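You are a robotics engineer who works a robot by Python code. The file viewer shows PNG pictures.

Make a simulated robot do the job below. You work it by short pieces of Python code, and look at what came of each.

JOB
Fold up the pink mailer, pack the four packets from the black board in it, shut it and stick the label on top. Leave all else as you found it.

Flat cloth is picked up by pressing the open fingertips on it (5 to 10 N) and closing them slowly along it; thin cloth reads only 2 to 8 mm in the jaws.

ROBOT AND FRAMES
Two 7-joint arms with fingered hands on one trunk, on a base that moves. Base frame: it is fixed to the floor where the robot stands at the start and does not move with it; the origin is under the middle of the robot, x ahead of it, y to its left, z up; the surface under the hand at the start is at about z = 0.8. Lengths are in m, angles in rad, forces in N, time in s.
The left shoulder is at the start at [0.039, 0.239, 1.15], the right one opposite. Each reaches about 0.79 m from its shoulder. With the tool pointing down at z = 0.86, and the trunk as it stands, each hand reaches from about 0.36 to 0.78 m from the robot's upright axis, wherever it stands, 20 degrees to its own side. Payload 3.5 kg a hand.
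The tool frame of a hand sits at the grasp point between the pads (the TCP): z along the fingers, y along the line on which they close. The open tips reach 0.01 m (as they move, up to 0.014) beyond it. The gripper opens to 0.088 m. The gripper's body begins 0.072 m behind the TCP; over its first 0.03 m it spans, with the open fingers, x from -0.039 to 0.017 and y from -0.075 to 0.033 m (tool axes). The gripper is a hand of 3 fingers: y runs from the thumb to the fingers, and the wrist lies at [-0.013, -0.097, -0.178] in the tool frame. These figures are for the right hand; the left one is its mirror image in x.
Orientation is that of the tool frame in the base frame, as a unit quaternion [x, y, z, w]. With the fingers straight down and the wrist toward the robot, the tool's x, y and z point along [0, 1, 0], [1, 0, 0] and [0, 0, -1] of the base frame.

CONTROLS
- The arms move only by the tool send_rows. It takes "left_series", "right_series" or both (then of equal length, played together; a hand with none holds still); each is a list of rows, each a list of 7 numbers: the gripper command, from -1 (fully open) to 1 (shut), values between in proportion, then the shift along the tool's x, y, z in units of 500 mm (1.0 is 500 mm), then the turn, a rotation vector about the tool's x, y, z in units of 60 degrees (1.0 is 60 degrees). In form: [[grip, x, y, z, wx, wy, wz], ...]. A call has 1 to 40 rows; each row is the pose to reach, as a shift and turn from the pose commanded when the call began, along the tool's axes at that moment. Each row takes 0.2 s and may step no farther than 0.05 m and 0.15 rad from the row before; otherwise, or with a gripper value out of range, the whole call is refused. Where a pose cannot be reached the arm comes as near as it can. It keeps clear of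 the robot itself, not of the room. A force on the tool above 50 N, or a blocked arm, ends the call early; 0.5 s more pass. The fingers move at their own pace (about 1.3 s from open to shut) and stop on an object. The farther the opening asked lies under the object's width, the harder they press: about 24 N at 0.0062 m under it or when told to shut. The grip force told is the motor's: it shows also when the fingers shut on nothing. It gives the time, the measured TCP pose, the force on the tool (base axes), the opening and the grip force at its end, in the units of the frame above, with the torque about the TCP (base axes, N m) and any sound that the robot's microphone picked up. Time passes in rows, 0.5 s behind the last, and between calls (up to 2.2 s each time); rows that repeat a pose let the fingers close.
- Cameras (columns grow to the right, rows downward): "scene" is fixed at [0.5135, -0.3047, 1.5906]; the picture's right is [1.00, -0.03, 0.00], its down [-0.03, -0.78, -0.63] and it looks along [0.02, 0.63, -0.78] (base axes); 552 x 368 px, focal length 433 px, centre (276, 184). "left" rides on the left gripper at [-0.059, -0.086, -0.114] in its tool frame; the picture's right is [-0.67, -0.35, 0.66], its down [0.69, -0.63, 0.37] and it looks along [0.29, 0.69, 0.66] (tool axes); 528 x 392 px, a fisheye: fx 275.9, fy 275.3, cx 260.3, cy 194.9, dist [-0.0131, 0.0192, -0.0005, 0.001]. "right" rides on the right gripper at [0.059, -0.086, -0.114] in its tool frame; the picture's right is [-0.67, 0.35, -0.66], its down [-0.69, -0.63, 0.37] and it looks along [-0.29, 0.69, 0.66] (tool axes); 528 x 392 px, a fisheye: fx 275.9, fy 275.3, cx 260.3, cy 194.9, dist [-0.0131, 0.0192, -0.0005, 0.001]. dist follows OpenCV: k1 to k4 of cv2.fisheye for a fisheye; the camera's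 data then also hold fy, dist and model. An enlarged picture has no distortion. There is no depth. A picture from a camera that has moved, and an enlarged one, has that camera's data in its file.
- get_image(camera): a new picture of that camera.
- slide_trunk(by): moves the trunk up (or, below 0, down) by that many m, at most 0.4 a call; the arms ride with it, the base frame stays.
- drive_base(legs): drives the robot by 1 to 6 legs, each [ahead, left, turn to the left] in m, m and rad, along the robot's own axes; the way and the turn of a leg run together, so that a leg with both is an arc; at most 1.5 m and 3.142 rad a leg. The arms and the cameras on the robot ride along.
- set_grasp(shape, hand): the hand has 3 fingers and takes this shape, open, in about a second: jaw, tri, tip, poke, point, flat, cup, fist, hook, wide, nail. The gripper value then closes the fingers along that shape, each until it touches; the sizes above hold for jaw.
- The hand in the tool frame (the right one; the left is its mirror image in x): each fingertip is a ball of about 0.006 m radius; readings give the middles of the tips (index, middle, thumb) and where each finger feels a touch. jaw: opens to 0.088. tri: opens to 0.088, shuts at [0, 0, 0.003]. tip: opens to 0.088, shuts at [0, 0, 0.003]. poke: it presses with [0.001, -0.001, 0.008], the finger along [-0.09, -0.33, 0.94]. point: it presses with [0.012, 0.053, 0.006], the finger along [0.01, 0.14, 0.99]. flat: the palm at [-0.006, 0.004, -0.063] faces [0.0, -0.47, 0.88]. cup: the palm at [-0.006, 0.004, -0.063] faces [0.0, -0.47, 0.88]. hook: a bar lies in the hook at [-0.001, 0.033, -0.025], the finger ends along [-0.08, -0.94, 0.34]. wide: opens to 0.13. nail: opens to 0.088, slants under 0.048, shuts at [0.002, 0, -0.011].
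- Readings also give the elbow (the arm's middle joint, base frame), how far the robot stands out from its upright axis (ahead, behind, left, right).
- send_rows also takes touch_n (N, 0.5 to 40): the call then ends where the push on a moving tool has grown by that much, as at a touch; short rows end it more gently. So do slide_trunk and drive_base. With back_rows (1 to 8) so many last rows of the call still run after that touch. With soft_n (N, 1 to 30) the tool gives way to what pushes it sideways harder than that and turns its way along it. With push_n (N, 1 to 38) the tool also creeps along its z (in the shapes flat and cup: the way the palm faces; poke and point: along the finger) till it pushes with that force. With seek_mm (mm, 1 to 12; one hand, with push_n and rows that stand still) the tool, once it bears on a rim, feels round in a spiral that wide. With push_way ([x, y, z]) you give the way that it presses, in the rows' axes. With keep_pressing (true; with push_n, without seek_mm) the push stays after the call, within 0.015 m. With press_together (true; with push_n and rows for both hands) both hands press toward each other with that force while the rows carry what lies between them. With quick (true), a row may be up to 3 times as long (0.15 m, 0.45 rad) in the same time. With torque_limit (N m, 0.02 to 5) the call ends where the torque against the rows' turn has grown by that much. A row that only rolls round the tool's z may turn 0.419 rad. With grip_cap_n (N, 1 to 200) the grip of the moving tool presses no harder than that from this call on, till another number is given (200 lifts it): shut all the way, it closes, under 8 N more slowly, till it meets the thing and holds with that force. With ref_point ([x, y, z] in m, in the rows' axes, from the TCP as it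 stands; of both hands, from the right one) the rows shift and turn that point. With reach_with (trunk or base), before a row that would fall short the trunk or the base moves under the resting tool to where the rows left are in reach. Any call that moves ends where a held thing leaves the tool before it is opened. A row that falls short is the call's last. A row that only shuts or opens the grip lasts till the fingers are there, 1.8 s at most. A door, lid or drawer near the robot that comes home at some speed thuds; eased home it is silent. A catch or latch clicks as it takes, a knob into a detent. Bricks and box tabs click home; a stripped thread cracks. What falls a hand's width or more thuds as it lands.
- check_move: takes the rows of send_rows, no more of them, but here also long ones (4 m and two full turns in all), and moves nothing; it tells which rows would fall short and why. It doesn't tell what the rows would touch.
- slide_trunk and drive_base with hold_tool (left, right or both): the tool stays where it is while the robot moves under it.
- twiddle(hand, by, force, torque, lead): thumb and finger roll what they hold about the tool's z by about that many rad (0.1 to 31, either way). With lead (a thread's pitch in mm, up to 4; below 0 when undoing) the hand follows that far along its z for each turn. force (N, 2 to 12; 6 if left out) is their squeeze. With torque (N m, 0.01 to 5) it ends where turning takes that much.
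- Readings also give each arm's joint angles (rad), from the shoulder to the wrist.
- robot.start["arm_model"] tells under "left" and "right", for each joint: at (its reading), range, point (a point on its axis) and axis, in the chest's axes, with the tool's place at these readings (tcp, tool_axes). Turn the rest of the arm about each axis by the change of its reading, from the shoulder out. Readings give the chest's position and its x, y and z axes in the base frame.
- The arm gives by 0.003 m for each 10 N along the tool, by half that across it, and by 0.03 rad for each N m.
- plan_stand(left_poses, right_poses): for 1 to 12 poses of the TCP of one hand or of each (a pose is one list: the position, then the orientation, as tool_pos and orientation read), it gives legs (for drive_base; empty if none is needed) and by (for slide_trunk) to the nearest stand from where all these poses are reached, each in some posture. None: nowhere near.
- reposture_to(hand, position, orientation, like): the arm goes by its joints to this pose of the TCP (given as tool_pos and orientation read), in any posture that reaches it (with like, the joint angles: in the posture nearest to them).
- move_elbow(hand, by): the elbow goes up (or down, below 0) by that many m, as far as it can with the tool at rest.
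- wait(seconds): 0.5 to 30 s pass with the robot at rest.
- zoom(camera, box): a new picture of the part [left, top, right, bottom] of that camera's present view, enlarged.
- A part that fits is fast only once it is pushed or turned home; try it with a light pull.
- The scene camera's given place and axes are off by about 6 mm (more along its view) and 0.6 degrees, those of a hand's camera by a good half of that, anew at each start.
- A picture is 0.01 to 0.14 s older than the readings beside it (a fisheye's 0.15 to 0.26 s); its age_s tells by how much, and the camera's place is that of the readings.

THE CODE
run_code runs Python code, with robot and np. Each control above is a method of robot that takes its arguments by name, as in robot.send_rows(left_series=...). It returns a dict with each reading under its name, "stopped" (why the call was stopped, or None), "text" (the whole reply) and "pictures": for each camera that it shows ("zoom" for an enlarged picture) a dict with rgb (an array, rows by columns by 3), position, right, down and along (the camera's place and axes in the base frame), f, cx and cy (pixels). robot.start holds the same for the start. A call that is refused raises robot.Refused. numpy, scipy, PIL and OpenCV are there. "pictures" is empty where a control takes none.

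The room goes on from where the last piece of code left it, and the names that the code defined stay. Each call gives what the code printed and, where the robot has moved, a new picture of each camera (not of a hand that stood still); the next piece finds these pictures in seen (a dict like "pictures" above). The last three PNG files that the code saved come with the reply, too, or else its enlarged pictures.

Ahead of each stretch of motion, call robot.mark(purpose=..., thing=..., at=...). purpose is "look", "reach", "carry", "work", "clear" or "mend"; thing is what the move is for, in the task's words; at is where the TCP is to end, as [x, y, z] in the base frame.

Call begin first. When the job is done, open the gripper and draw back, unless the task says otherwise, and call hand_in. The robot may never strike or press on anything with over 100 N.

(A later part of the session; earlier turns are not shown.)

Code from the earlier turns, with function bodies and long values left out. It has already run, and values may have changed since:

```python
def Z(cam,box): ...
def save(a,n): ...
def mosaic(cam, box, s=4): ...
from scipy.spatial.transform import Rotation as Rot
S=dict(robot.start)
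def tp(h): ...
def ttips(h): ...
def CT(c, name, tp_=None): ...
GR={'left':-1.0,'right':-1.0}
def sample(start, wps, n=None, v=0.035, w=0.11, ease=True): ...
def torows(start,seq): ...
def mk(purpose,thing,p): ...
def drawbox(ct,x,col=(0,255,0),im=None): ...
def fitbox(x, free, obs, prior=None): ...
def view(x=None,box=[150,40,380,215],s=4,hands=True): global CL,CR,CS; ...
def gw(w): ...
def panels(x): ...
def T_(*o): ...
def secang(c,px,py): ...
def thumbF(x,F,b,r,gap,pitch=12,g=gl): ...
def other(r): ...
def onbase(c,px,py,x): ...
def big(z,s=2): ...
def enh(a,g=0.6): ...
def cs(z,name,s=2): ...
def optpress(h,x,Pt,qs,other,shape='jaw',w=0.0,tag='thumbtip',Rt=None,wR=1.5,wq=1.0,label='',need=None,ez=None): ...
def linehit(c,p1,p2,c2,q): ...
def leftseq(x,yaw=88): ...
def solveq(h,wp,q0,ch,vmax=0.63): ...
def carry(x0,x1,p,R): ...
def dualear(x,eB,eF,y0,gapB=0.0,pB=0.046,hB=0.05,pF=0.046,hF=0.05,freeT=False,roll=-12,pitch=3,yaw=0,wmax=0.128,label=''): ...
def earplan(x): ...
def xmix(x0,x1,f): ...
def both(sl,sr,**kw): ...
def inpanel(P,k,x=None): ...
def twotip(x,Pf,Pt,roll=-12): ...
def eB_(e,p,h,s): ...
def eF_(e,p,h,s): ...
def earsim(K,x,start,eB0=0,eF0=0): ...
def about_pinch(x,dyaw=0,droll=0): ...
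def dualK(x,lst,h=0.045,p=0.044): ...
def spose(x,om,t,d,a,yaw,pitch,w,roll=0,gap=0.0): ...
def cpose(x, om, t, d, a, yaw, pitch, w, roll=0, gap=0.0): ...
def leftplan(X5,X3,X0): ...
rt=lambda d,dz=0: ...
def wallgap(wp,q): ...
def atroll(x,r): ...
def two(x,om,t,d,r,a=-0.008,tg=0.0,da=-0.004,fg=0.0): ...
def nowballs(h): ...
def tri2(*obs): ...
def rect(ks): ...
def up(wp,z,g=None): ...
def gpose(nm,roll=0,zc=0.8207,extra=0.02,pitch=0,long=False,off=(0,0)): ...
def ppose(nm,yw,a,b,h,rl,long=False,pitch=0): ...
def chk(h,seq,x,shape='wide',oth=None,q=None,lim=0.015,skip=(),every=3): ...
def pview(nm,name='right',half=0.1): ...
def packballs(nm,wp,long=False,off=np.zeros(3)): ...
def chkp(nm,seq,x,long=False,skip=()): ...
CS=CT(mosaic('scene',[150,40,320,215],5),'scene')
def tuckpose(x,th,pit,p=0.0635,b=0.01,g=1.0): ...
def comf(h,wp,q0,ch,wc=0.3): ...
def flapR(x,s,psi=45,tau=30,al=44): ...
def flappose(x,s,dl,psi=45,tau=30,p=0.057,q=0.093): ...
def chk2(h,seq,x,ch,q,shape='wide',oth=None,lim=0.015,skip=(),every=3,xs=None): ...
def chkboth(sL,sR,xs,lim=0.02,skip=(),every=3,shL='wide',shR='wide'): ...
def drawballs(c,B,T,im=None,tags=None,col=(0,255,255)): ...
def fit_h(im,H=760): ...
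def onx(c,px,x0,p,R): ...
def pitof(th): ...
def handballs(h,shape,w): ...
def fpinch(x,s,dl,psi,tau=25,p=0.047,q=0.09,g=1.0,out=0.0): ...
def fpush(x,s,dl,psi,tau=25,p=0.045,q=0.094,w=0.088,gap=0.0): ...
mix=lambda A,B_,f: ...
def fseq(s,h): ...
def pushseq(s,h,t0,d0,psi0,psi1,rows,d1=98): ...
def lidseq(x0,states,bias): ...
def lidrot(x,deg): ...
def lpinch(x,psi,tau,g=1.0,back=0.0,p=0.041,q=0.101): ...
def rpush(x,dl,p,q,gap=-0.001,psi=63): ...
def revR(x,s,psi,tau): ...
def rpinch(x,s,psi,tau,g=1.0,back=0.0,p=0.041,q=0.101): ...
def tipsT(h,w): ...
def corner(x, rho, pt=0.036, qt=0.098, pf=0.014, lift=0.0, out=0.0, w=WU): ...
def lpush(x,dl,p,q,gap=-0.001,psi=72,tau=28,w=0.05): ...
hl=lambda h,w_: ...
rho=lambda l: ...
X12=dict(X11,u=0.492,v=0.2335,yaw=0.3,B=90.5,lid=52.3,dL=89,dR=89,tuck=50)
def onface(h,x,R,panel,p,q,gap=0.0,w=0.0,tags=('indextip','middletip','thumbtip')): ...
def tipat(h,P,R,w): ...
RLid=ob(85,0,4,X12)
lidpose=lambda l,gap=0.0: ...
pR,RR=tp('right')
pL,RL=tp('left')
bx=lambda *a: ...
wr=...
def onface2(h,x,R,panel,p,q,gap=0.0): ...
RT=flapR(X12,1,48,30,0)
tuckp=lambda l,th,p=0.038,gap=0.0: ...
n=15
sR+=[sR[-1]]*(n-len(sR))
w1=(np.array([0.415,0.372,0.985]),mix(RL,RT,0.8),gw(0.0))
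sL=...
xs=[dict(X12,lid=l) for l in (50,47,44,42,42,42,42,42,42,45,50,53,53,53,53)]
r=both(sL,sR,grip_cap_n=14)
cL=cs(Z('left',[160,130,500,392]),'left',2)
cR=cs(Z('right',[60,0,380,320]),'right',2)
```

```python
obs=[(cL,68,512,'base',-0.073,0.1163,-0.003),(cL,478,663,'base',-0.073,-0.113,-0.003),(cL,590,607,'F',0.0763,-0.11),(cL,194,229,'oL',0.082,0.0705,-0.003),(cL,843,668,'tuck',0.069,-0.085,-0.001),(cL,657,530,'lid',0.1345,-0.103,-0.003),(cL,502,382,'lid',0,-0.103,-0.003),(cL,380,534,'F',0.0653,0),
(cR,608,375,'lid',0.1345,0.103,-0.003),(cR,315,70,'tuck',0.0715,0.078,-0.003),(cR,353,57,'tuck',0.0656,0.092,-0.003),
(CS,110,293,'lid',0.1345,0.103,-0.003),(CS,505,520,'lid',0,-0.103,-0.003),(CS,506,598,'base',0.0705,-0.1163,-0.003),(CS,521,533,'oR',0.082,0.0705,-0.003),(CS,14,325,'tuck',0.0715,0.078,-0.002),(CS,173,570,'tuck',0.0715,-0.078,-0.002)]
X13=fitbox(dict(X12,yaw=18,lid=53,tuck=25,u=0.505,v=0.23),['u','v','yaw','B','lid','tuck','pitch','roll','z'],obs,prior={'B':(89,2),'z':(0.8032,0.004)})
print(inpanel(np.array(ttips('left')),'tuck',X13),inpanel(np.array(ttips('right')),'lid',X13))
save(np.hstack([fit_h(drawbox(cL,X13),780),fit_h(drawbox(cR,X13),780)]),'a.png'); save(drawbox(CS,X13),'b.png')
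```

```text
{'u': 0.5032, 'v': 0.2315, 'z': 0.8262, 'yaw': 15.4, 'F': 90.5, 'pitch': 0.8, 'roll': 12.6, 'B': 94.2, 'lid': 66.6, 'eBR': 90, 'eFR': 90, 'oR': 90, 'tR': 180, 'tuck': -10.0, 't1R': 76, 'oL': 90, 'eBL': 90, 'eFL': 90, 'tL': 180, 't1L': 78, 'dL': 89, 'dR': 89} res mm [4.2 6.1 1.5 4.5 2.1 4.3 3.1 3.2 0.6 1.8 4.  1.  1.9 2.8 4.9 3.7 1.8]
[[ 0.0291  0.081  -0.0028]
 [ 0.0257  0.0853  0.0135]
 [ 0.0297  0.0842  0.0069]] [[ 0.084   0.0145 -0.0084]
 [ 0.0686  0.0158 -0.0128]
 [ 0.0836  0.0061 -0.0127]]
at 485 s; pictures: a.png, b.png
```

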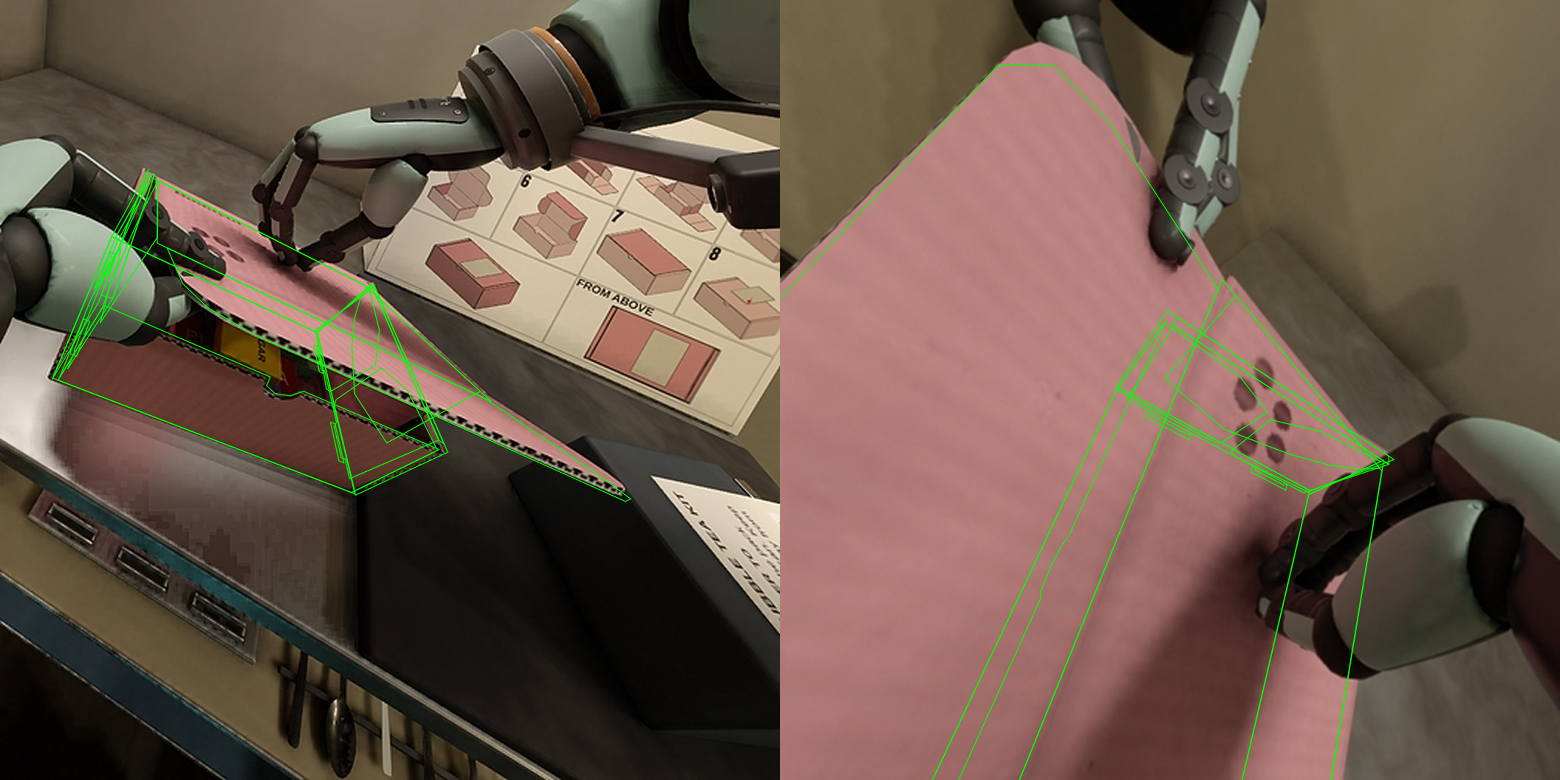

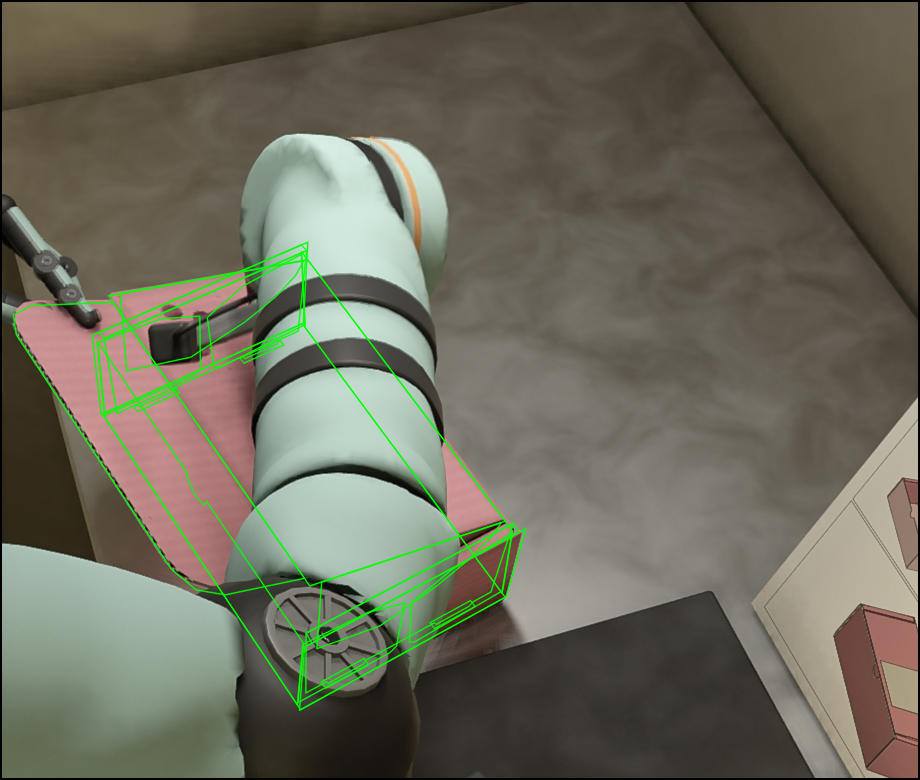

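```python
def settle(x):
    x=dict(x); Rb=Rot.from_euler('ZYX',np.radians([x['yaw'],x['pitch'],x['roll']])).as_matrix()
    x['z']=0.8002-min((Rb@[sa*0.072,sb*0.116,-0.003])[2] for sa in(1,-1) for sb in(1,-1)); return x
X13s=settle(X13); print(X13s['z'])
Xf=dict(X13,u=0.498,v=0.242,yaw=4,pitch=0,roll=0,B=91,lid=66,tuck=2)
fs=[0.06,0.18,0.33,0.5,0.67,0.82,0.94,1.0]
xs=[]
for f in fs:
    x_={k:(X13[k]+(Xf[k]-X13[k])*f) for k in X13}; x_=settle(x_); x_['z']+=(X13['z']-X13s['z'])*(1-f); xs.append(x_)
def ride(h,k,x0,x1,rot=1.0):
    p,R=tp(h); o0,d0,l0,n0=panels(x0)[k]; o1,d1,l1,n1=panels(x1)[k]; M=np.c_[d1,l1,n1]@np.c_[d0,l0,n0].T
    return (o1+M@(p-o0),mix(R,M@R,rot),GR[h])
sL=[ride('left','tuck',X13,x_) for x_ in xs]; sR=[ride('right','lid',X13,x_,0.0) for x_ in xs]
print(np.round(sL[-1][0],4),np.round(sR[-1][0],4),GR)
chkboth(sL,sR,xs,every=3,lim=0.012,skip=('tuck','lid'))
print(robot.check_move(left_series=torows(tp('left'),sL),right_series=torows(tp('right'),sR))['text'])
```

```text
0.8294348912943601
[0.4066 0.3211 0.939 ] [0.4953 0.2501 0.9233] {'left': np.float64(1.0), 'right': np.float64(1.0)}
0 L 0.0 [-0.1  0.2 -0.5  2.   0.1 -0.7  1.6] [-0.06  0.38  1.01] [] R 0.0 [ 0.9  0.6 -1.1  1.5  1.5 -1.   0. ] []
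3 L 0.0 [-0.1  0.4 -0.6  1.9  0.3 -0.4  1.6] [-0.06  0.44  1.03] [] R 0.0 [ 0.9  0.6 -1.1  1.5  1.5 -1.   0. ] []
6 L 0.0 [ 0.1  0.6 -0.7  1.7  0.3  0.   1.5] [-0.03  0.49  1.05] [] R 0.0 [ 0.9  0.5 -1.1  1.4  1.5 -1.   0. ] []
7 L 0.0 [ 0.1  0.6 -0.7  1.7  0.3  0.1  1.5] [-0.03  0.5   1.05] [] R 0.0 [ 0.9  0.5 -1.1  1.4  1.5 -1.   0. ] []
every row is in reach
left fingertips at the last pose, as now bent (base frame): [[0.293, 0.427, 0.948], [0.29, 0.43, 0.93], [0.288, 0.428, 0.938]]
right fingertips at the last pose, as now bent (base frame): [[0.388, 0.393, 0.921], [0.4, 0.403, 0.919], [0.395, 0.383, 0.921]]
at 485 s; pictures: scene
```

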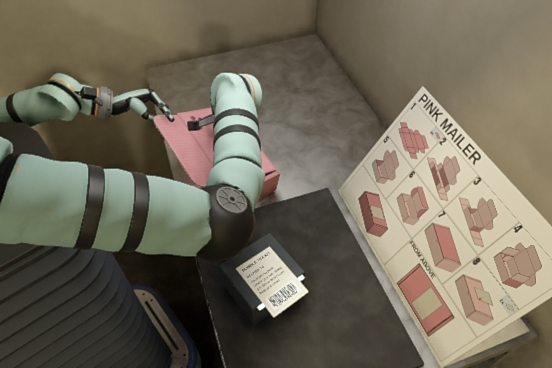

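```python
sL=[ride('left','tuck',X13,x_,0.3) for x_ in xs]
mk('mend','pink mailer',sL[-1][0])
r=both(sL,sR,grip_cap_n=10)
view(Xf,box=[150,40,380,235])
```

```text
left p [0.4065 0.3194 0.9401] y [0.775 0.632 0.014] z [ 0.579 -0.7   -0.419] F [ 0.4 -0.7  1.7] w 0.0 gf 10.2 elb [-0.054  0.446  1.03 ] q [-0.06  0.44 -0.53  1.88  0.28 -0.4   1.56]
right p [0.4943 0.2487 0.9235] y [ 0.083  0.996 -0.01 ] z [-0.07  -0.004 -0.998] F [-0.2  0.7  0.1] w 0.0 gf 9.7 elb [ 0.412 -0.112  1.153] q [ 0.89  0.52 -1.09  1.4   1.5  -0.98  0.01]
t 487.2 stopped None chest z 1.306
[] [[-0.0043, 0.0028, 0.0039], [0.005, 0.0147, -0.0041], [-0.0055, -0.0074, -0.0187]] [[0.0053, 0.0411, 0.0064], None, [-0.0004, -0.0437, 0.0046]]
at 487 s; pictures: scene, right, left, a.png, b.png
```

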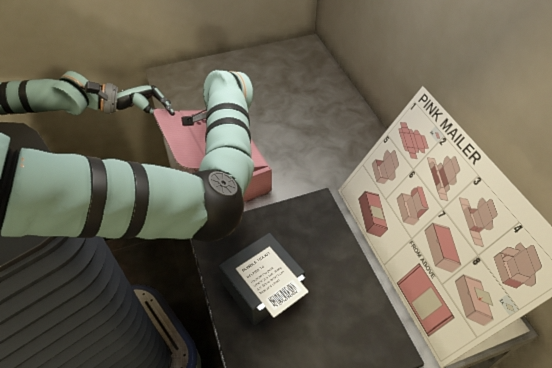

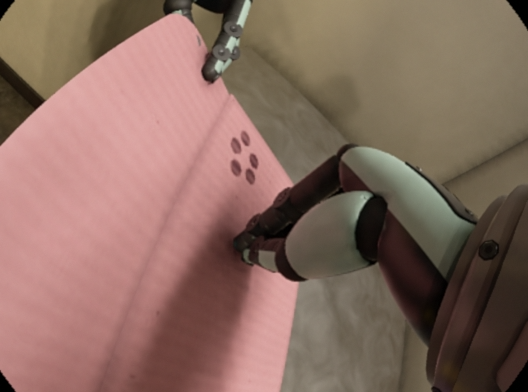

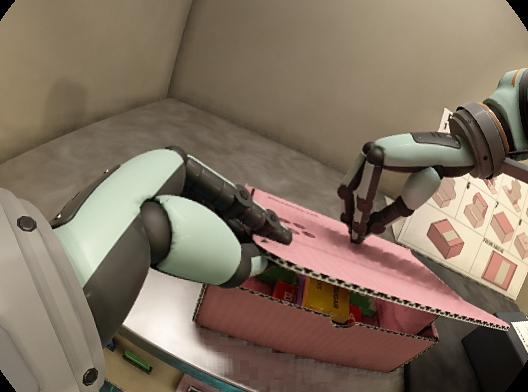

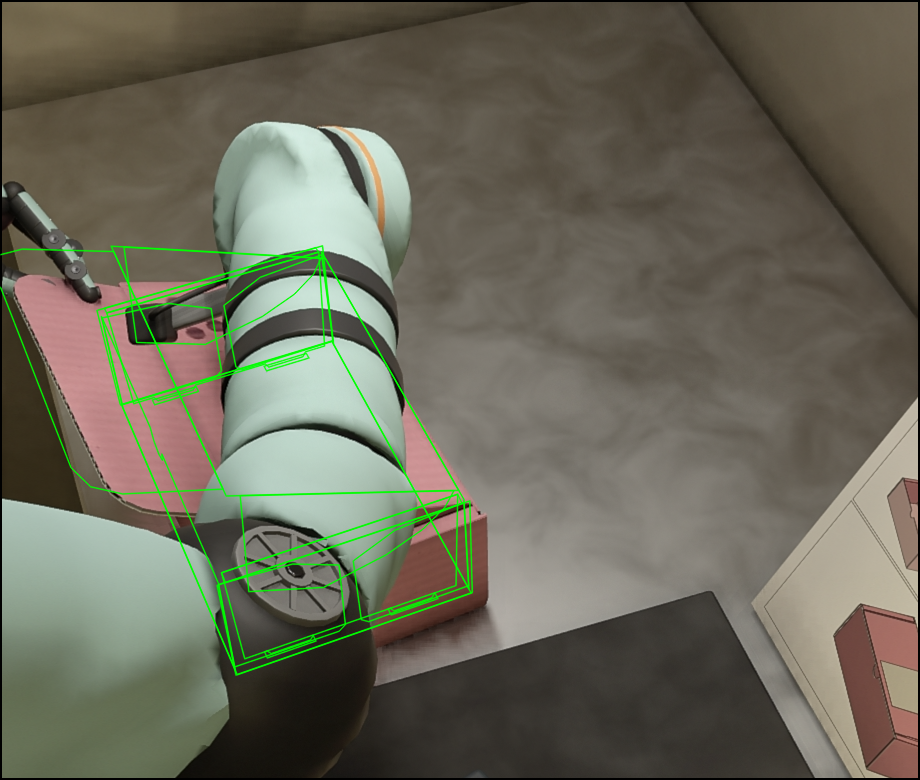

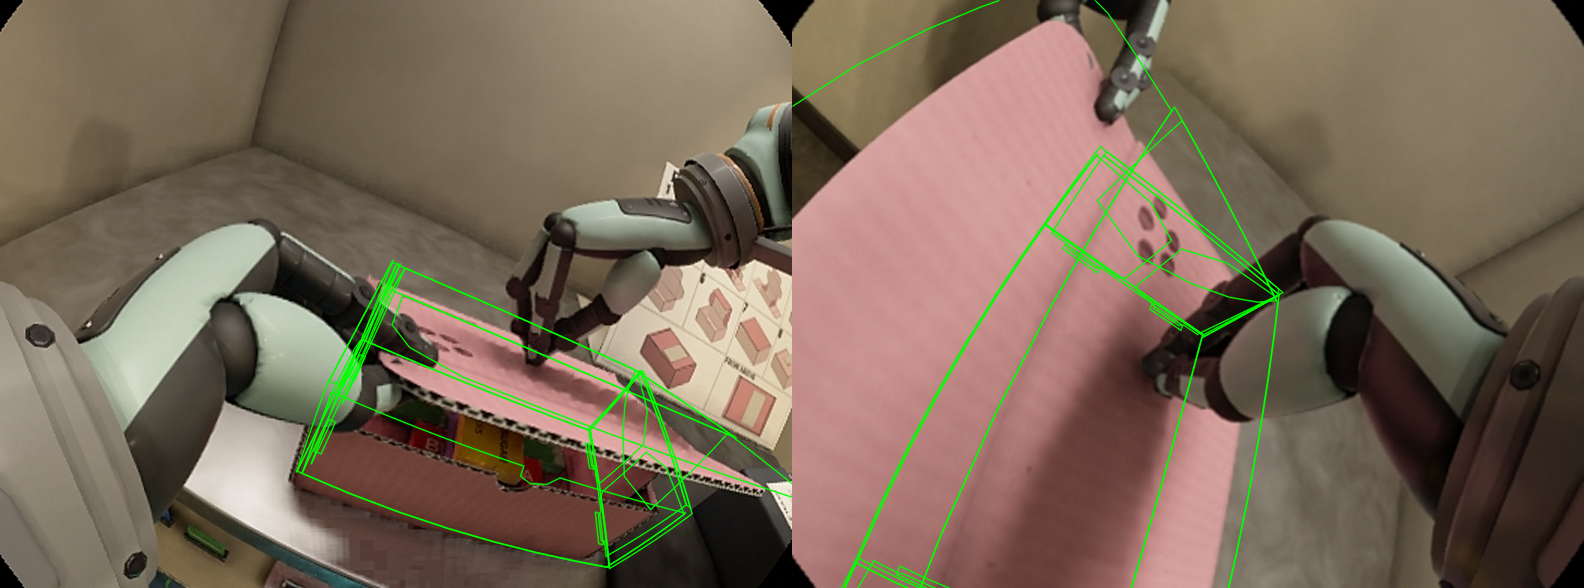

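```python
cL=cs(Z('left',[170,120,528,392]),'left',2); cR=cs(Z('right',[60,0,380,320]),'right',2)
save(enh(cL['rgb'],0.7),'a.png'); save(enh(cR['rgb'],0.8),'b.png'); save(enh(CS['rgb'],0.9),'c.png')
```

```text
at 487 s; pictures: a.png, b.png, c.png
```

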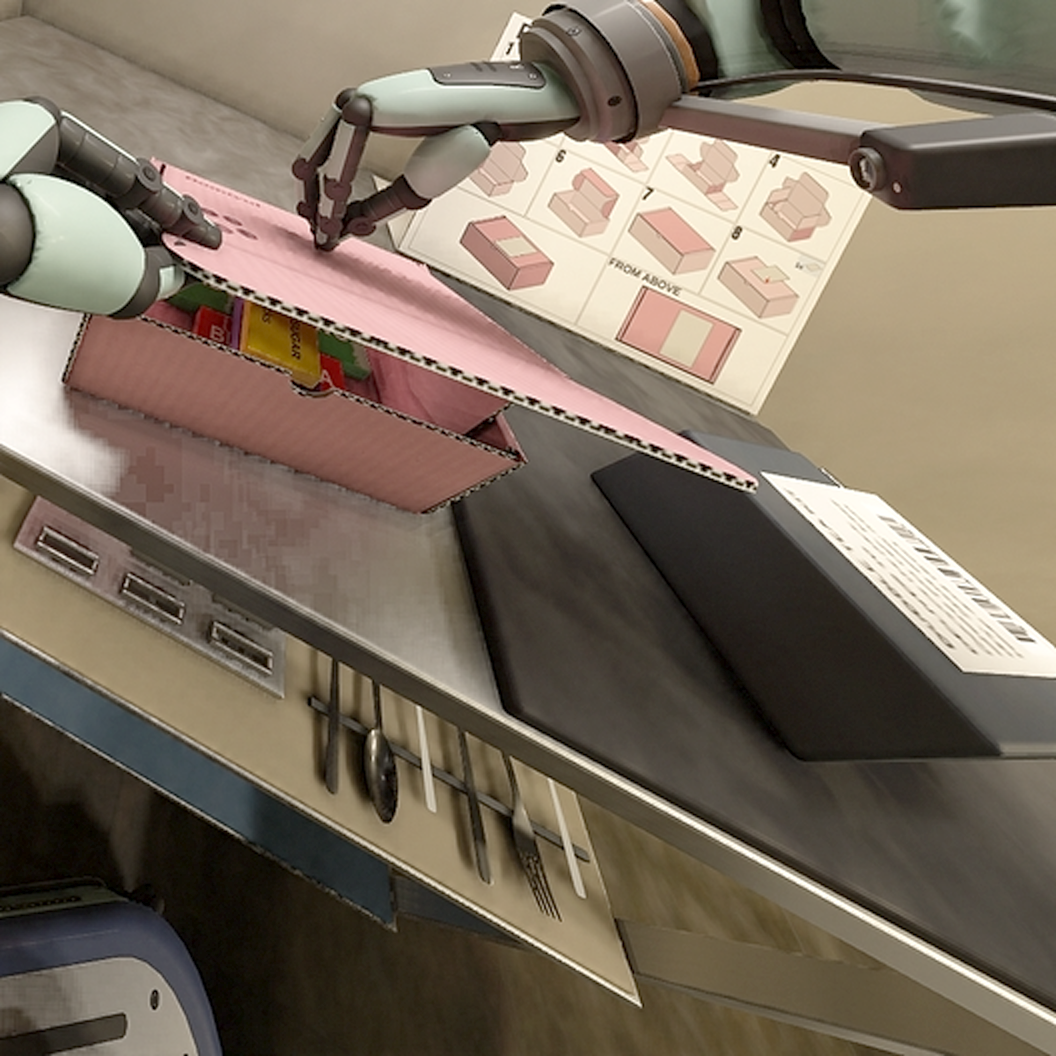

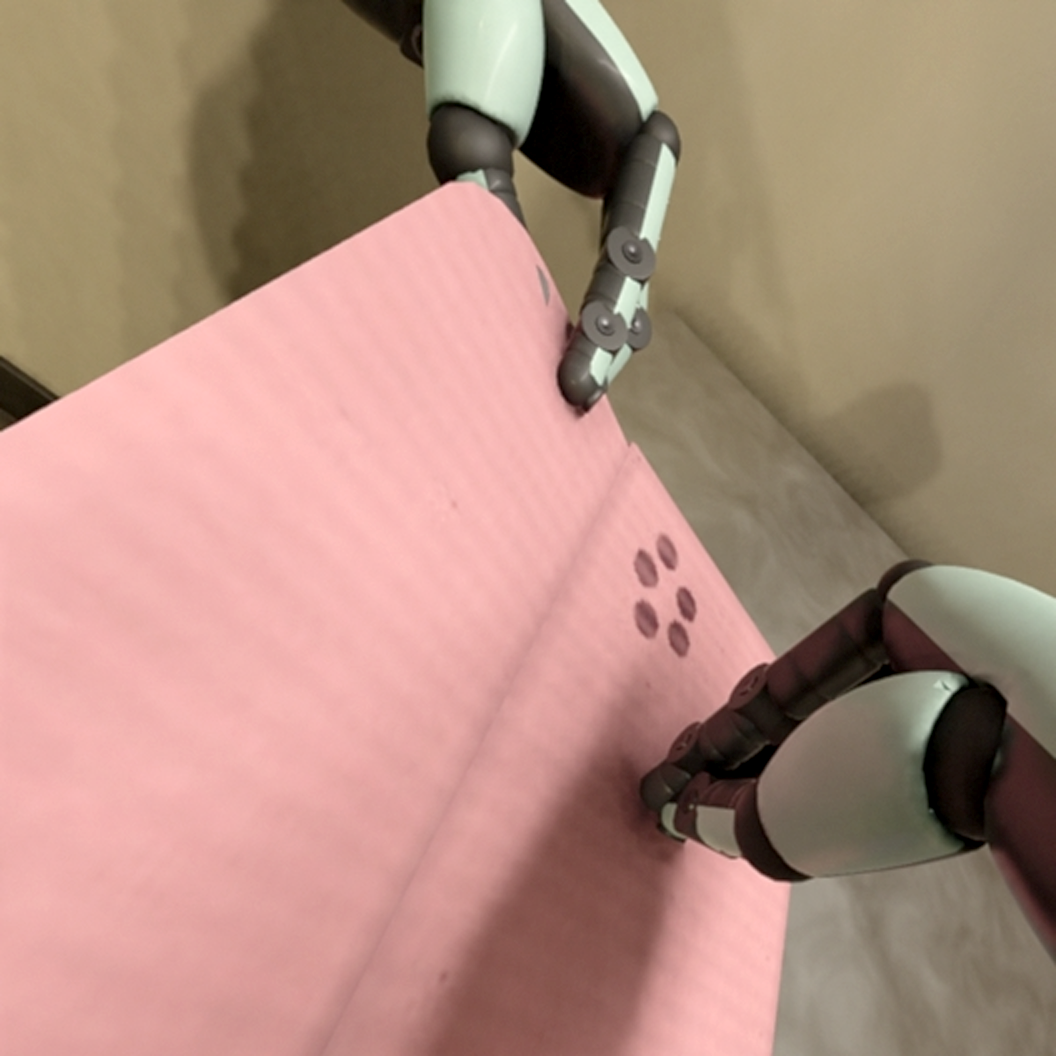

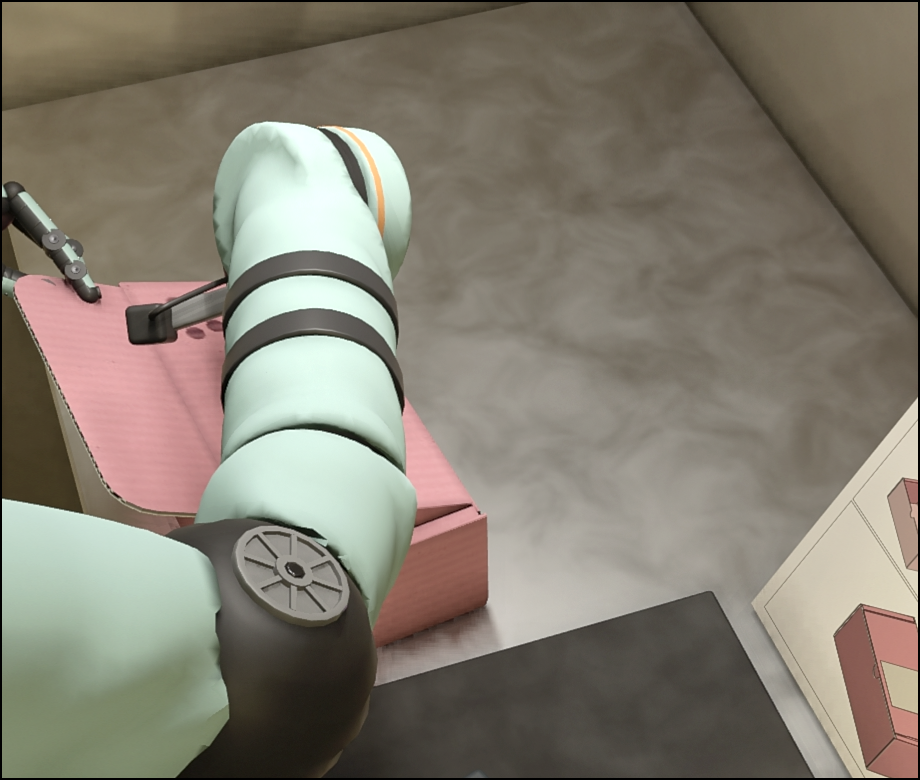

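```python
obs=[(cL,63,382,'base',-0.073,0.1163,-0.003),(cL,422,513,'base',-0.073,-0.113,-0.003),(cL,517,456,'F',0.0763,-0.11),(cL,154,158,'oL',0.082,0.0705,-0.003),(cL,755,489,'tuck',0.069,-0.085,-0.001),(cL,560,372,'lid',0.1345,-0.103,-0.003),(cL,428,267,'lid',0,-0.103,-0.003),(cL,310,390,'F',0.0653,0),
(cR,632,444,'lid',0.1345,0.103,-0.003),(cR,448,183,'tuck',0.0715,0.078,-0.003),(cR,473,182,'tuck',0.0656,0.092,-0.003),
(CS,119,283,'lid',0.1345,0.103,-0.003),(CS,474,504,'lid',0,-0.103,-0.003),(CS,488,604,'base',0.0705,-0.1163,-0.003),(CS,487,516,'oR',0.082,0.0705,-0.003),(CS,14,294,'tuck',0.0715,0.078,-0.002),(CS,104,484,'tuck',0.0715,-0.078,-0.002)]
X14=fitbox(dict(Xf,lid=70,tuck=-10),['u','v','yaw','B','lid','tuck','pitch','roll','z'],obs,prior={'B':(89,2),'z':(0.8032,0.004)})
print(inpanel(np.array(ttips('left')),'tuck',X14),inpanel(np.array(ttips('right')),'lid',X14))
save(np.hstack([fit_h(drawbox(cL,X14),780),fit_h(drawbox(cR,X14),780)]),'a.png'); save(drawbox(CS,X14),'b.png')
```

```text
{'u': 0.5061, 'v': 0.2462, 'z': 0.8037, 'yaw': 7.0, 'F': 90.5, 'pitch': 1.3, 'roll': -0.1, 'B': 94.4, 'lid': 66.3, 'eBR': 90, 'eFR': 90, 'oR': 90, 'tR': 180, 'tuck': -10.4, 't1R': 76, 'oL': 90, 'eBL': 90, 'eFL': 90, 'tL': 180, 't1L': 78, 'dL': 89, 'dR': 89} res mm [4.4 7.4 2.1 1.8 2.8 8.  6.1 2.3 0.6 1.4 6.  1.2 2.1 3.1 4.7 0.7 1.2]
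[[ 0.0297  0.0815 -0.0041]
 [ 0.0273  0.0861  0.0115]
 [ 0.0324  0.0846  0.0067]] [[ 0.0913  0.0056 -0.0106]
 [ 0.0774  0.0072 -0.0145]
 [ 0.0851  0.0026 -0.0139]]
at 487 s; pictures: a.png, b.png
```

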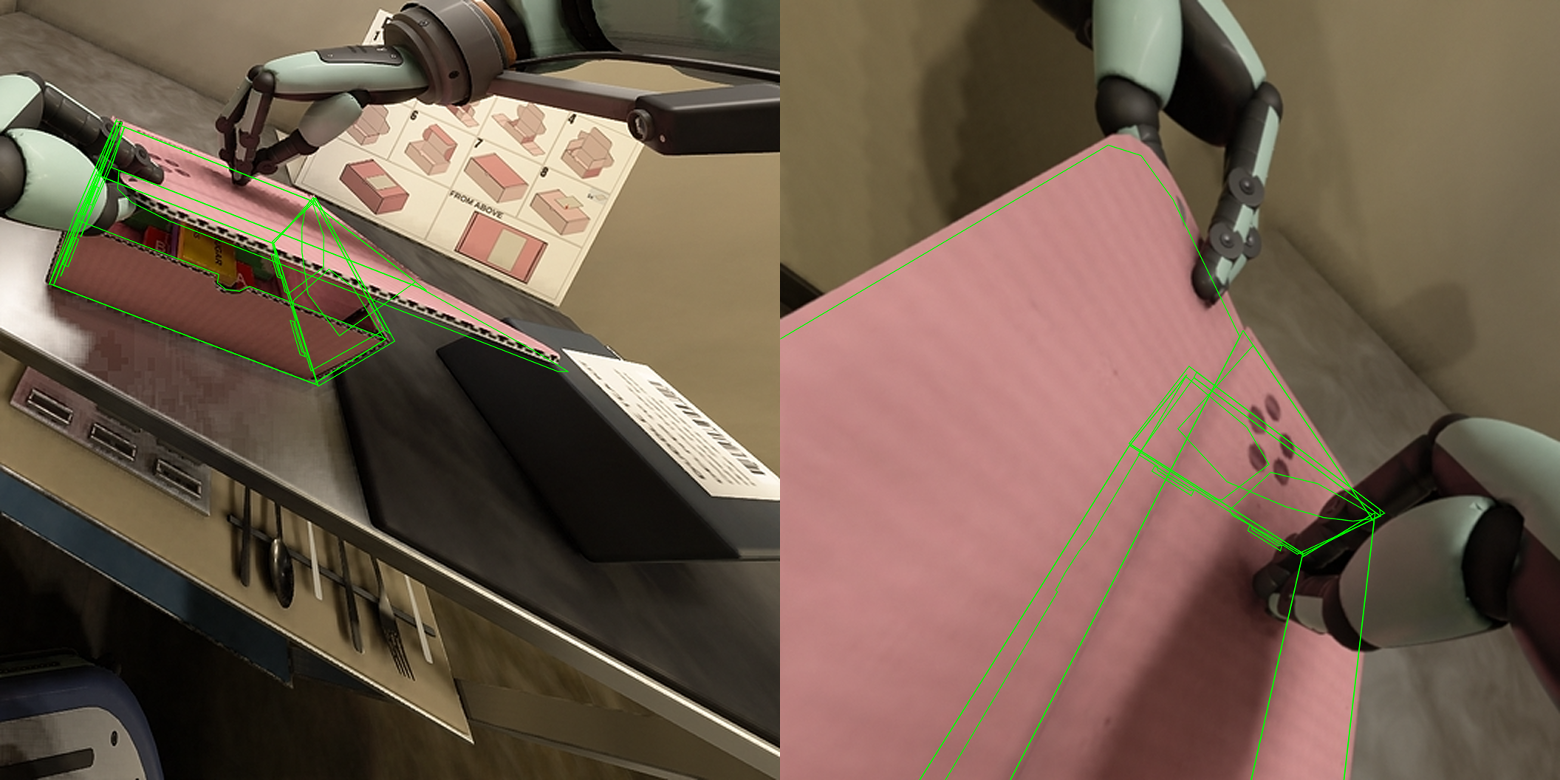

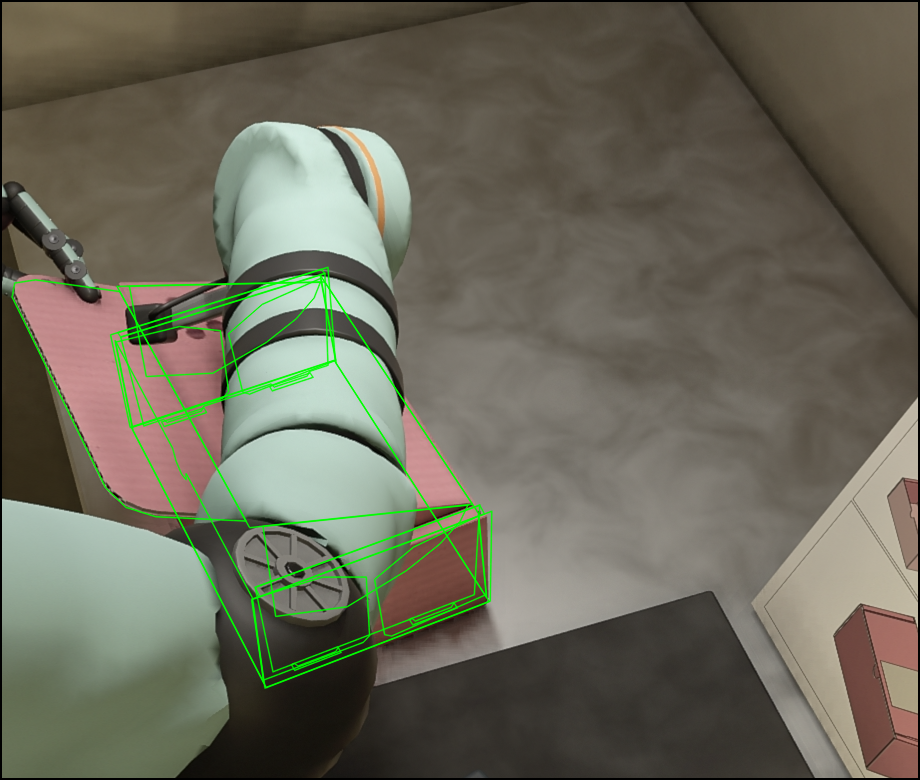

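```python
X14=dict(X14,pitch=0,roll=0,z=0.8032,u=0.505,B=92,lid=67)
pL,RL=tp('left'); pR,RR=tp('right'); d=np.array([-0.42,0.88,0.2]); d/=np.linalg.norm(d)
sL=[(pL,RL,gw(0.014))]+[(pL+d*s_,RL,gw(0.014)) for s_ in (0.006,0.018,0.032,0.046,0.055)]
sR=[(pR+[0,0,-0.004],RR,1.0)]*len(sL)
mk('mend','mailer tuck flap',sL[-1][0])
r=both(sL,sR)
view(dict(X14,tuck=30),box=[150,40,380,235])
```

```text
left p [0.382  0.3694 0.9502] y [0.778 0.629 0.013] z [ 0.574 -0.702 -0.422] F [0.8 1.6 0.9] w 0.0138 gf 2.0 elb [-0.078  0.492  1.056] q [-0.08  0.63 -0.5   1.94  0.39 -0.34  1.57]
right p [0.4945 0.2514 0.9185] y [ 0.083  0.996 -0.01 ] z [-0.07  -0.004 -0.998] F [ 0.5 -1.2 -0.8] w 0.0 gf 10.5 elb [ 0.411 -0.113  1.154] q [ 0.89  0.52 -1.09  1.39  1.49 -0.97 -0.  ]
t 489.6 stopped None chest z 1.3061
[] [[-0.0024, 0.0127, 0.0051], [0.0062, 0.0238, -0.0041], [-0.0074, -0.0183, -0.0237]] [[0.0053, 0.0411, 0.0064], None, [-0.0004, -0.0437, 0.0046]]
at 493 s; pictures: scene, right, left, a.png, b.png
```

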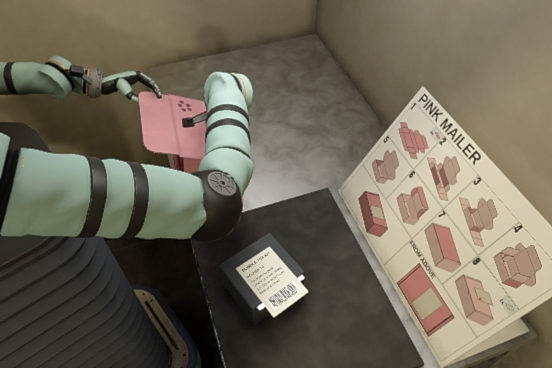

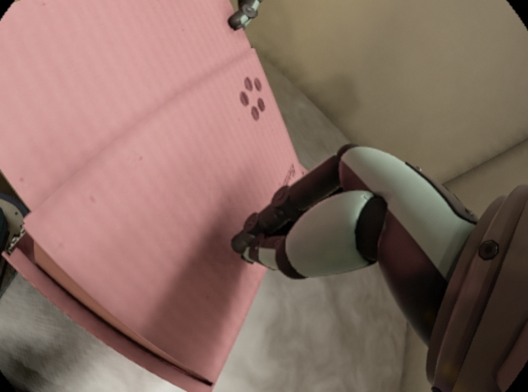

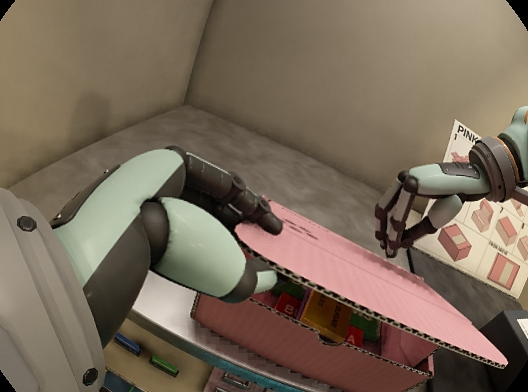

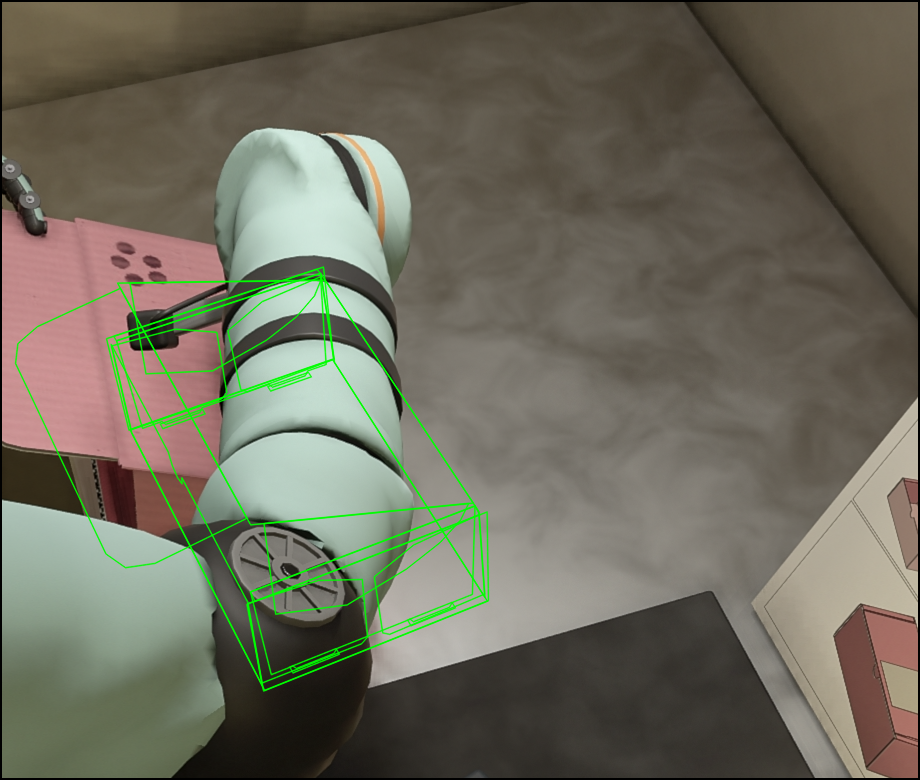

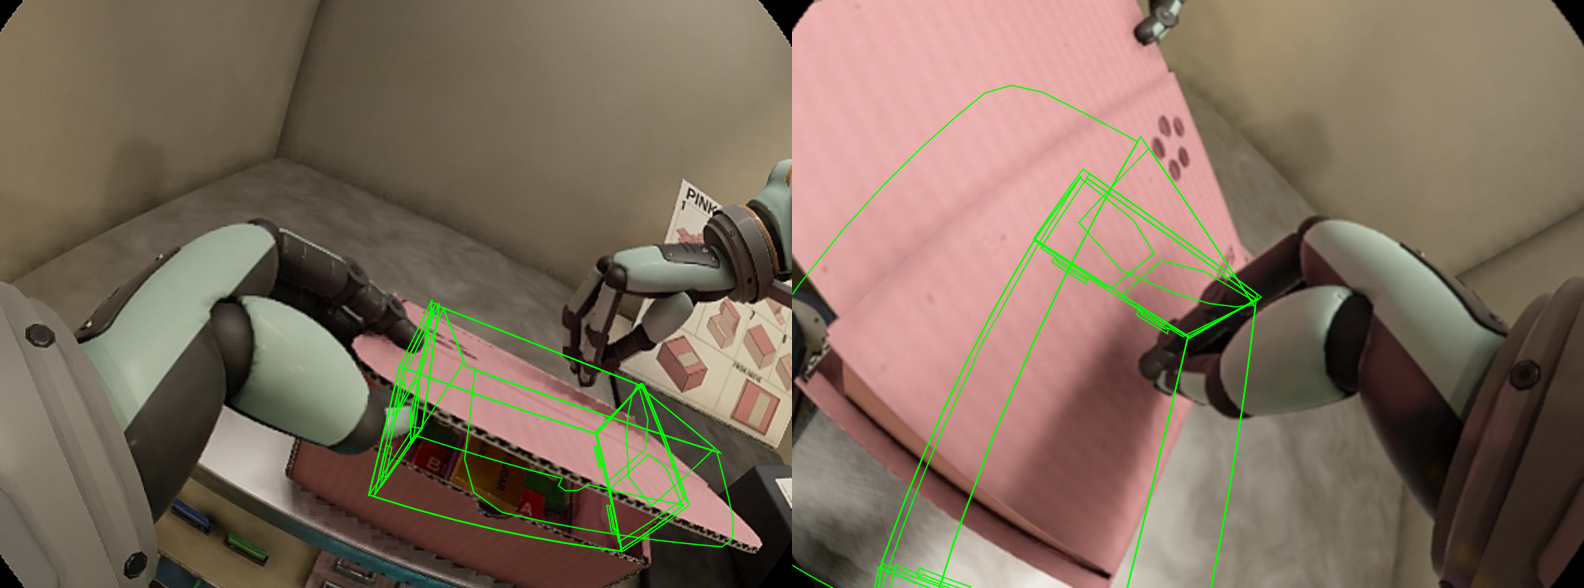

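```python
cL=cs(Z('left',[170,150,528,392]),'left',2); cR=cs(Z('right',[0,0,380,392]),'right',2)
CS=CT(mosaic('scene',[100,50,330,245],4),'scene')
save(enh(cL['rgb'],0.7),'a.png'); save(enh(cR['rgb'],0.8),'b.png'); save(enh(CS['rgb'],0.9),'c.png'); print(S['left_fingertips'])
```

```text
[[-0.0064, 0.0133, 0.0029], [0.0102, 0.0127, 0.0031], [0.0012, -0.0083, 0.0014]]
at 498 s; pictures: a.png, b.png, c.png
```

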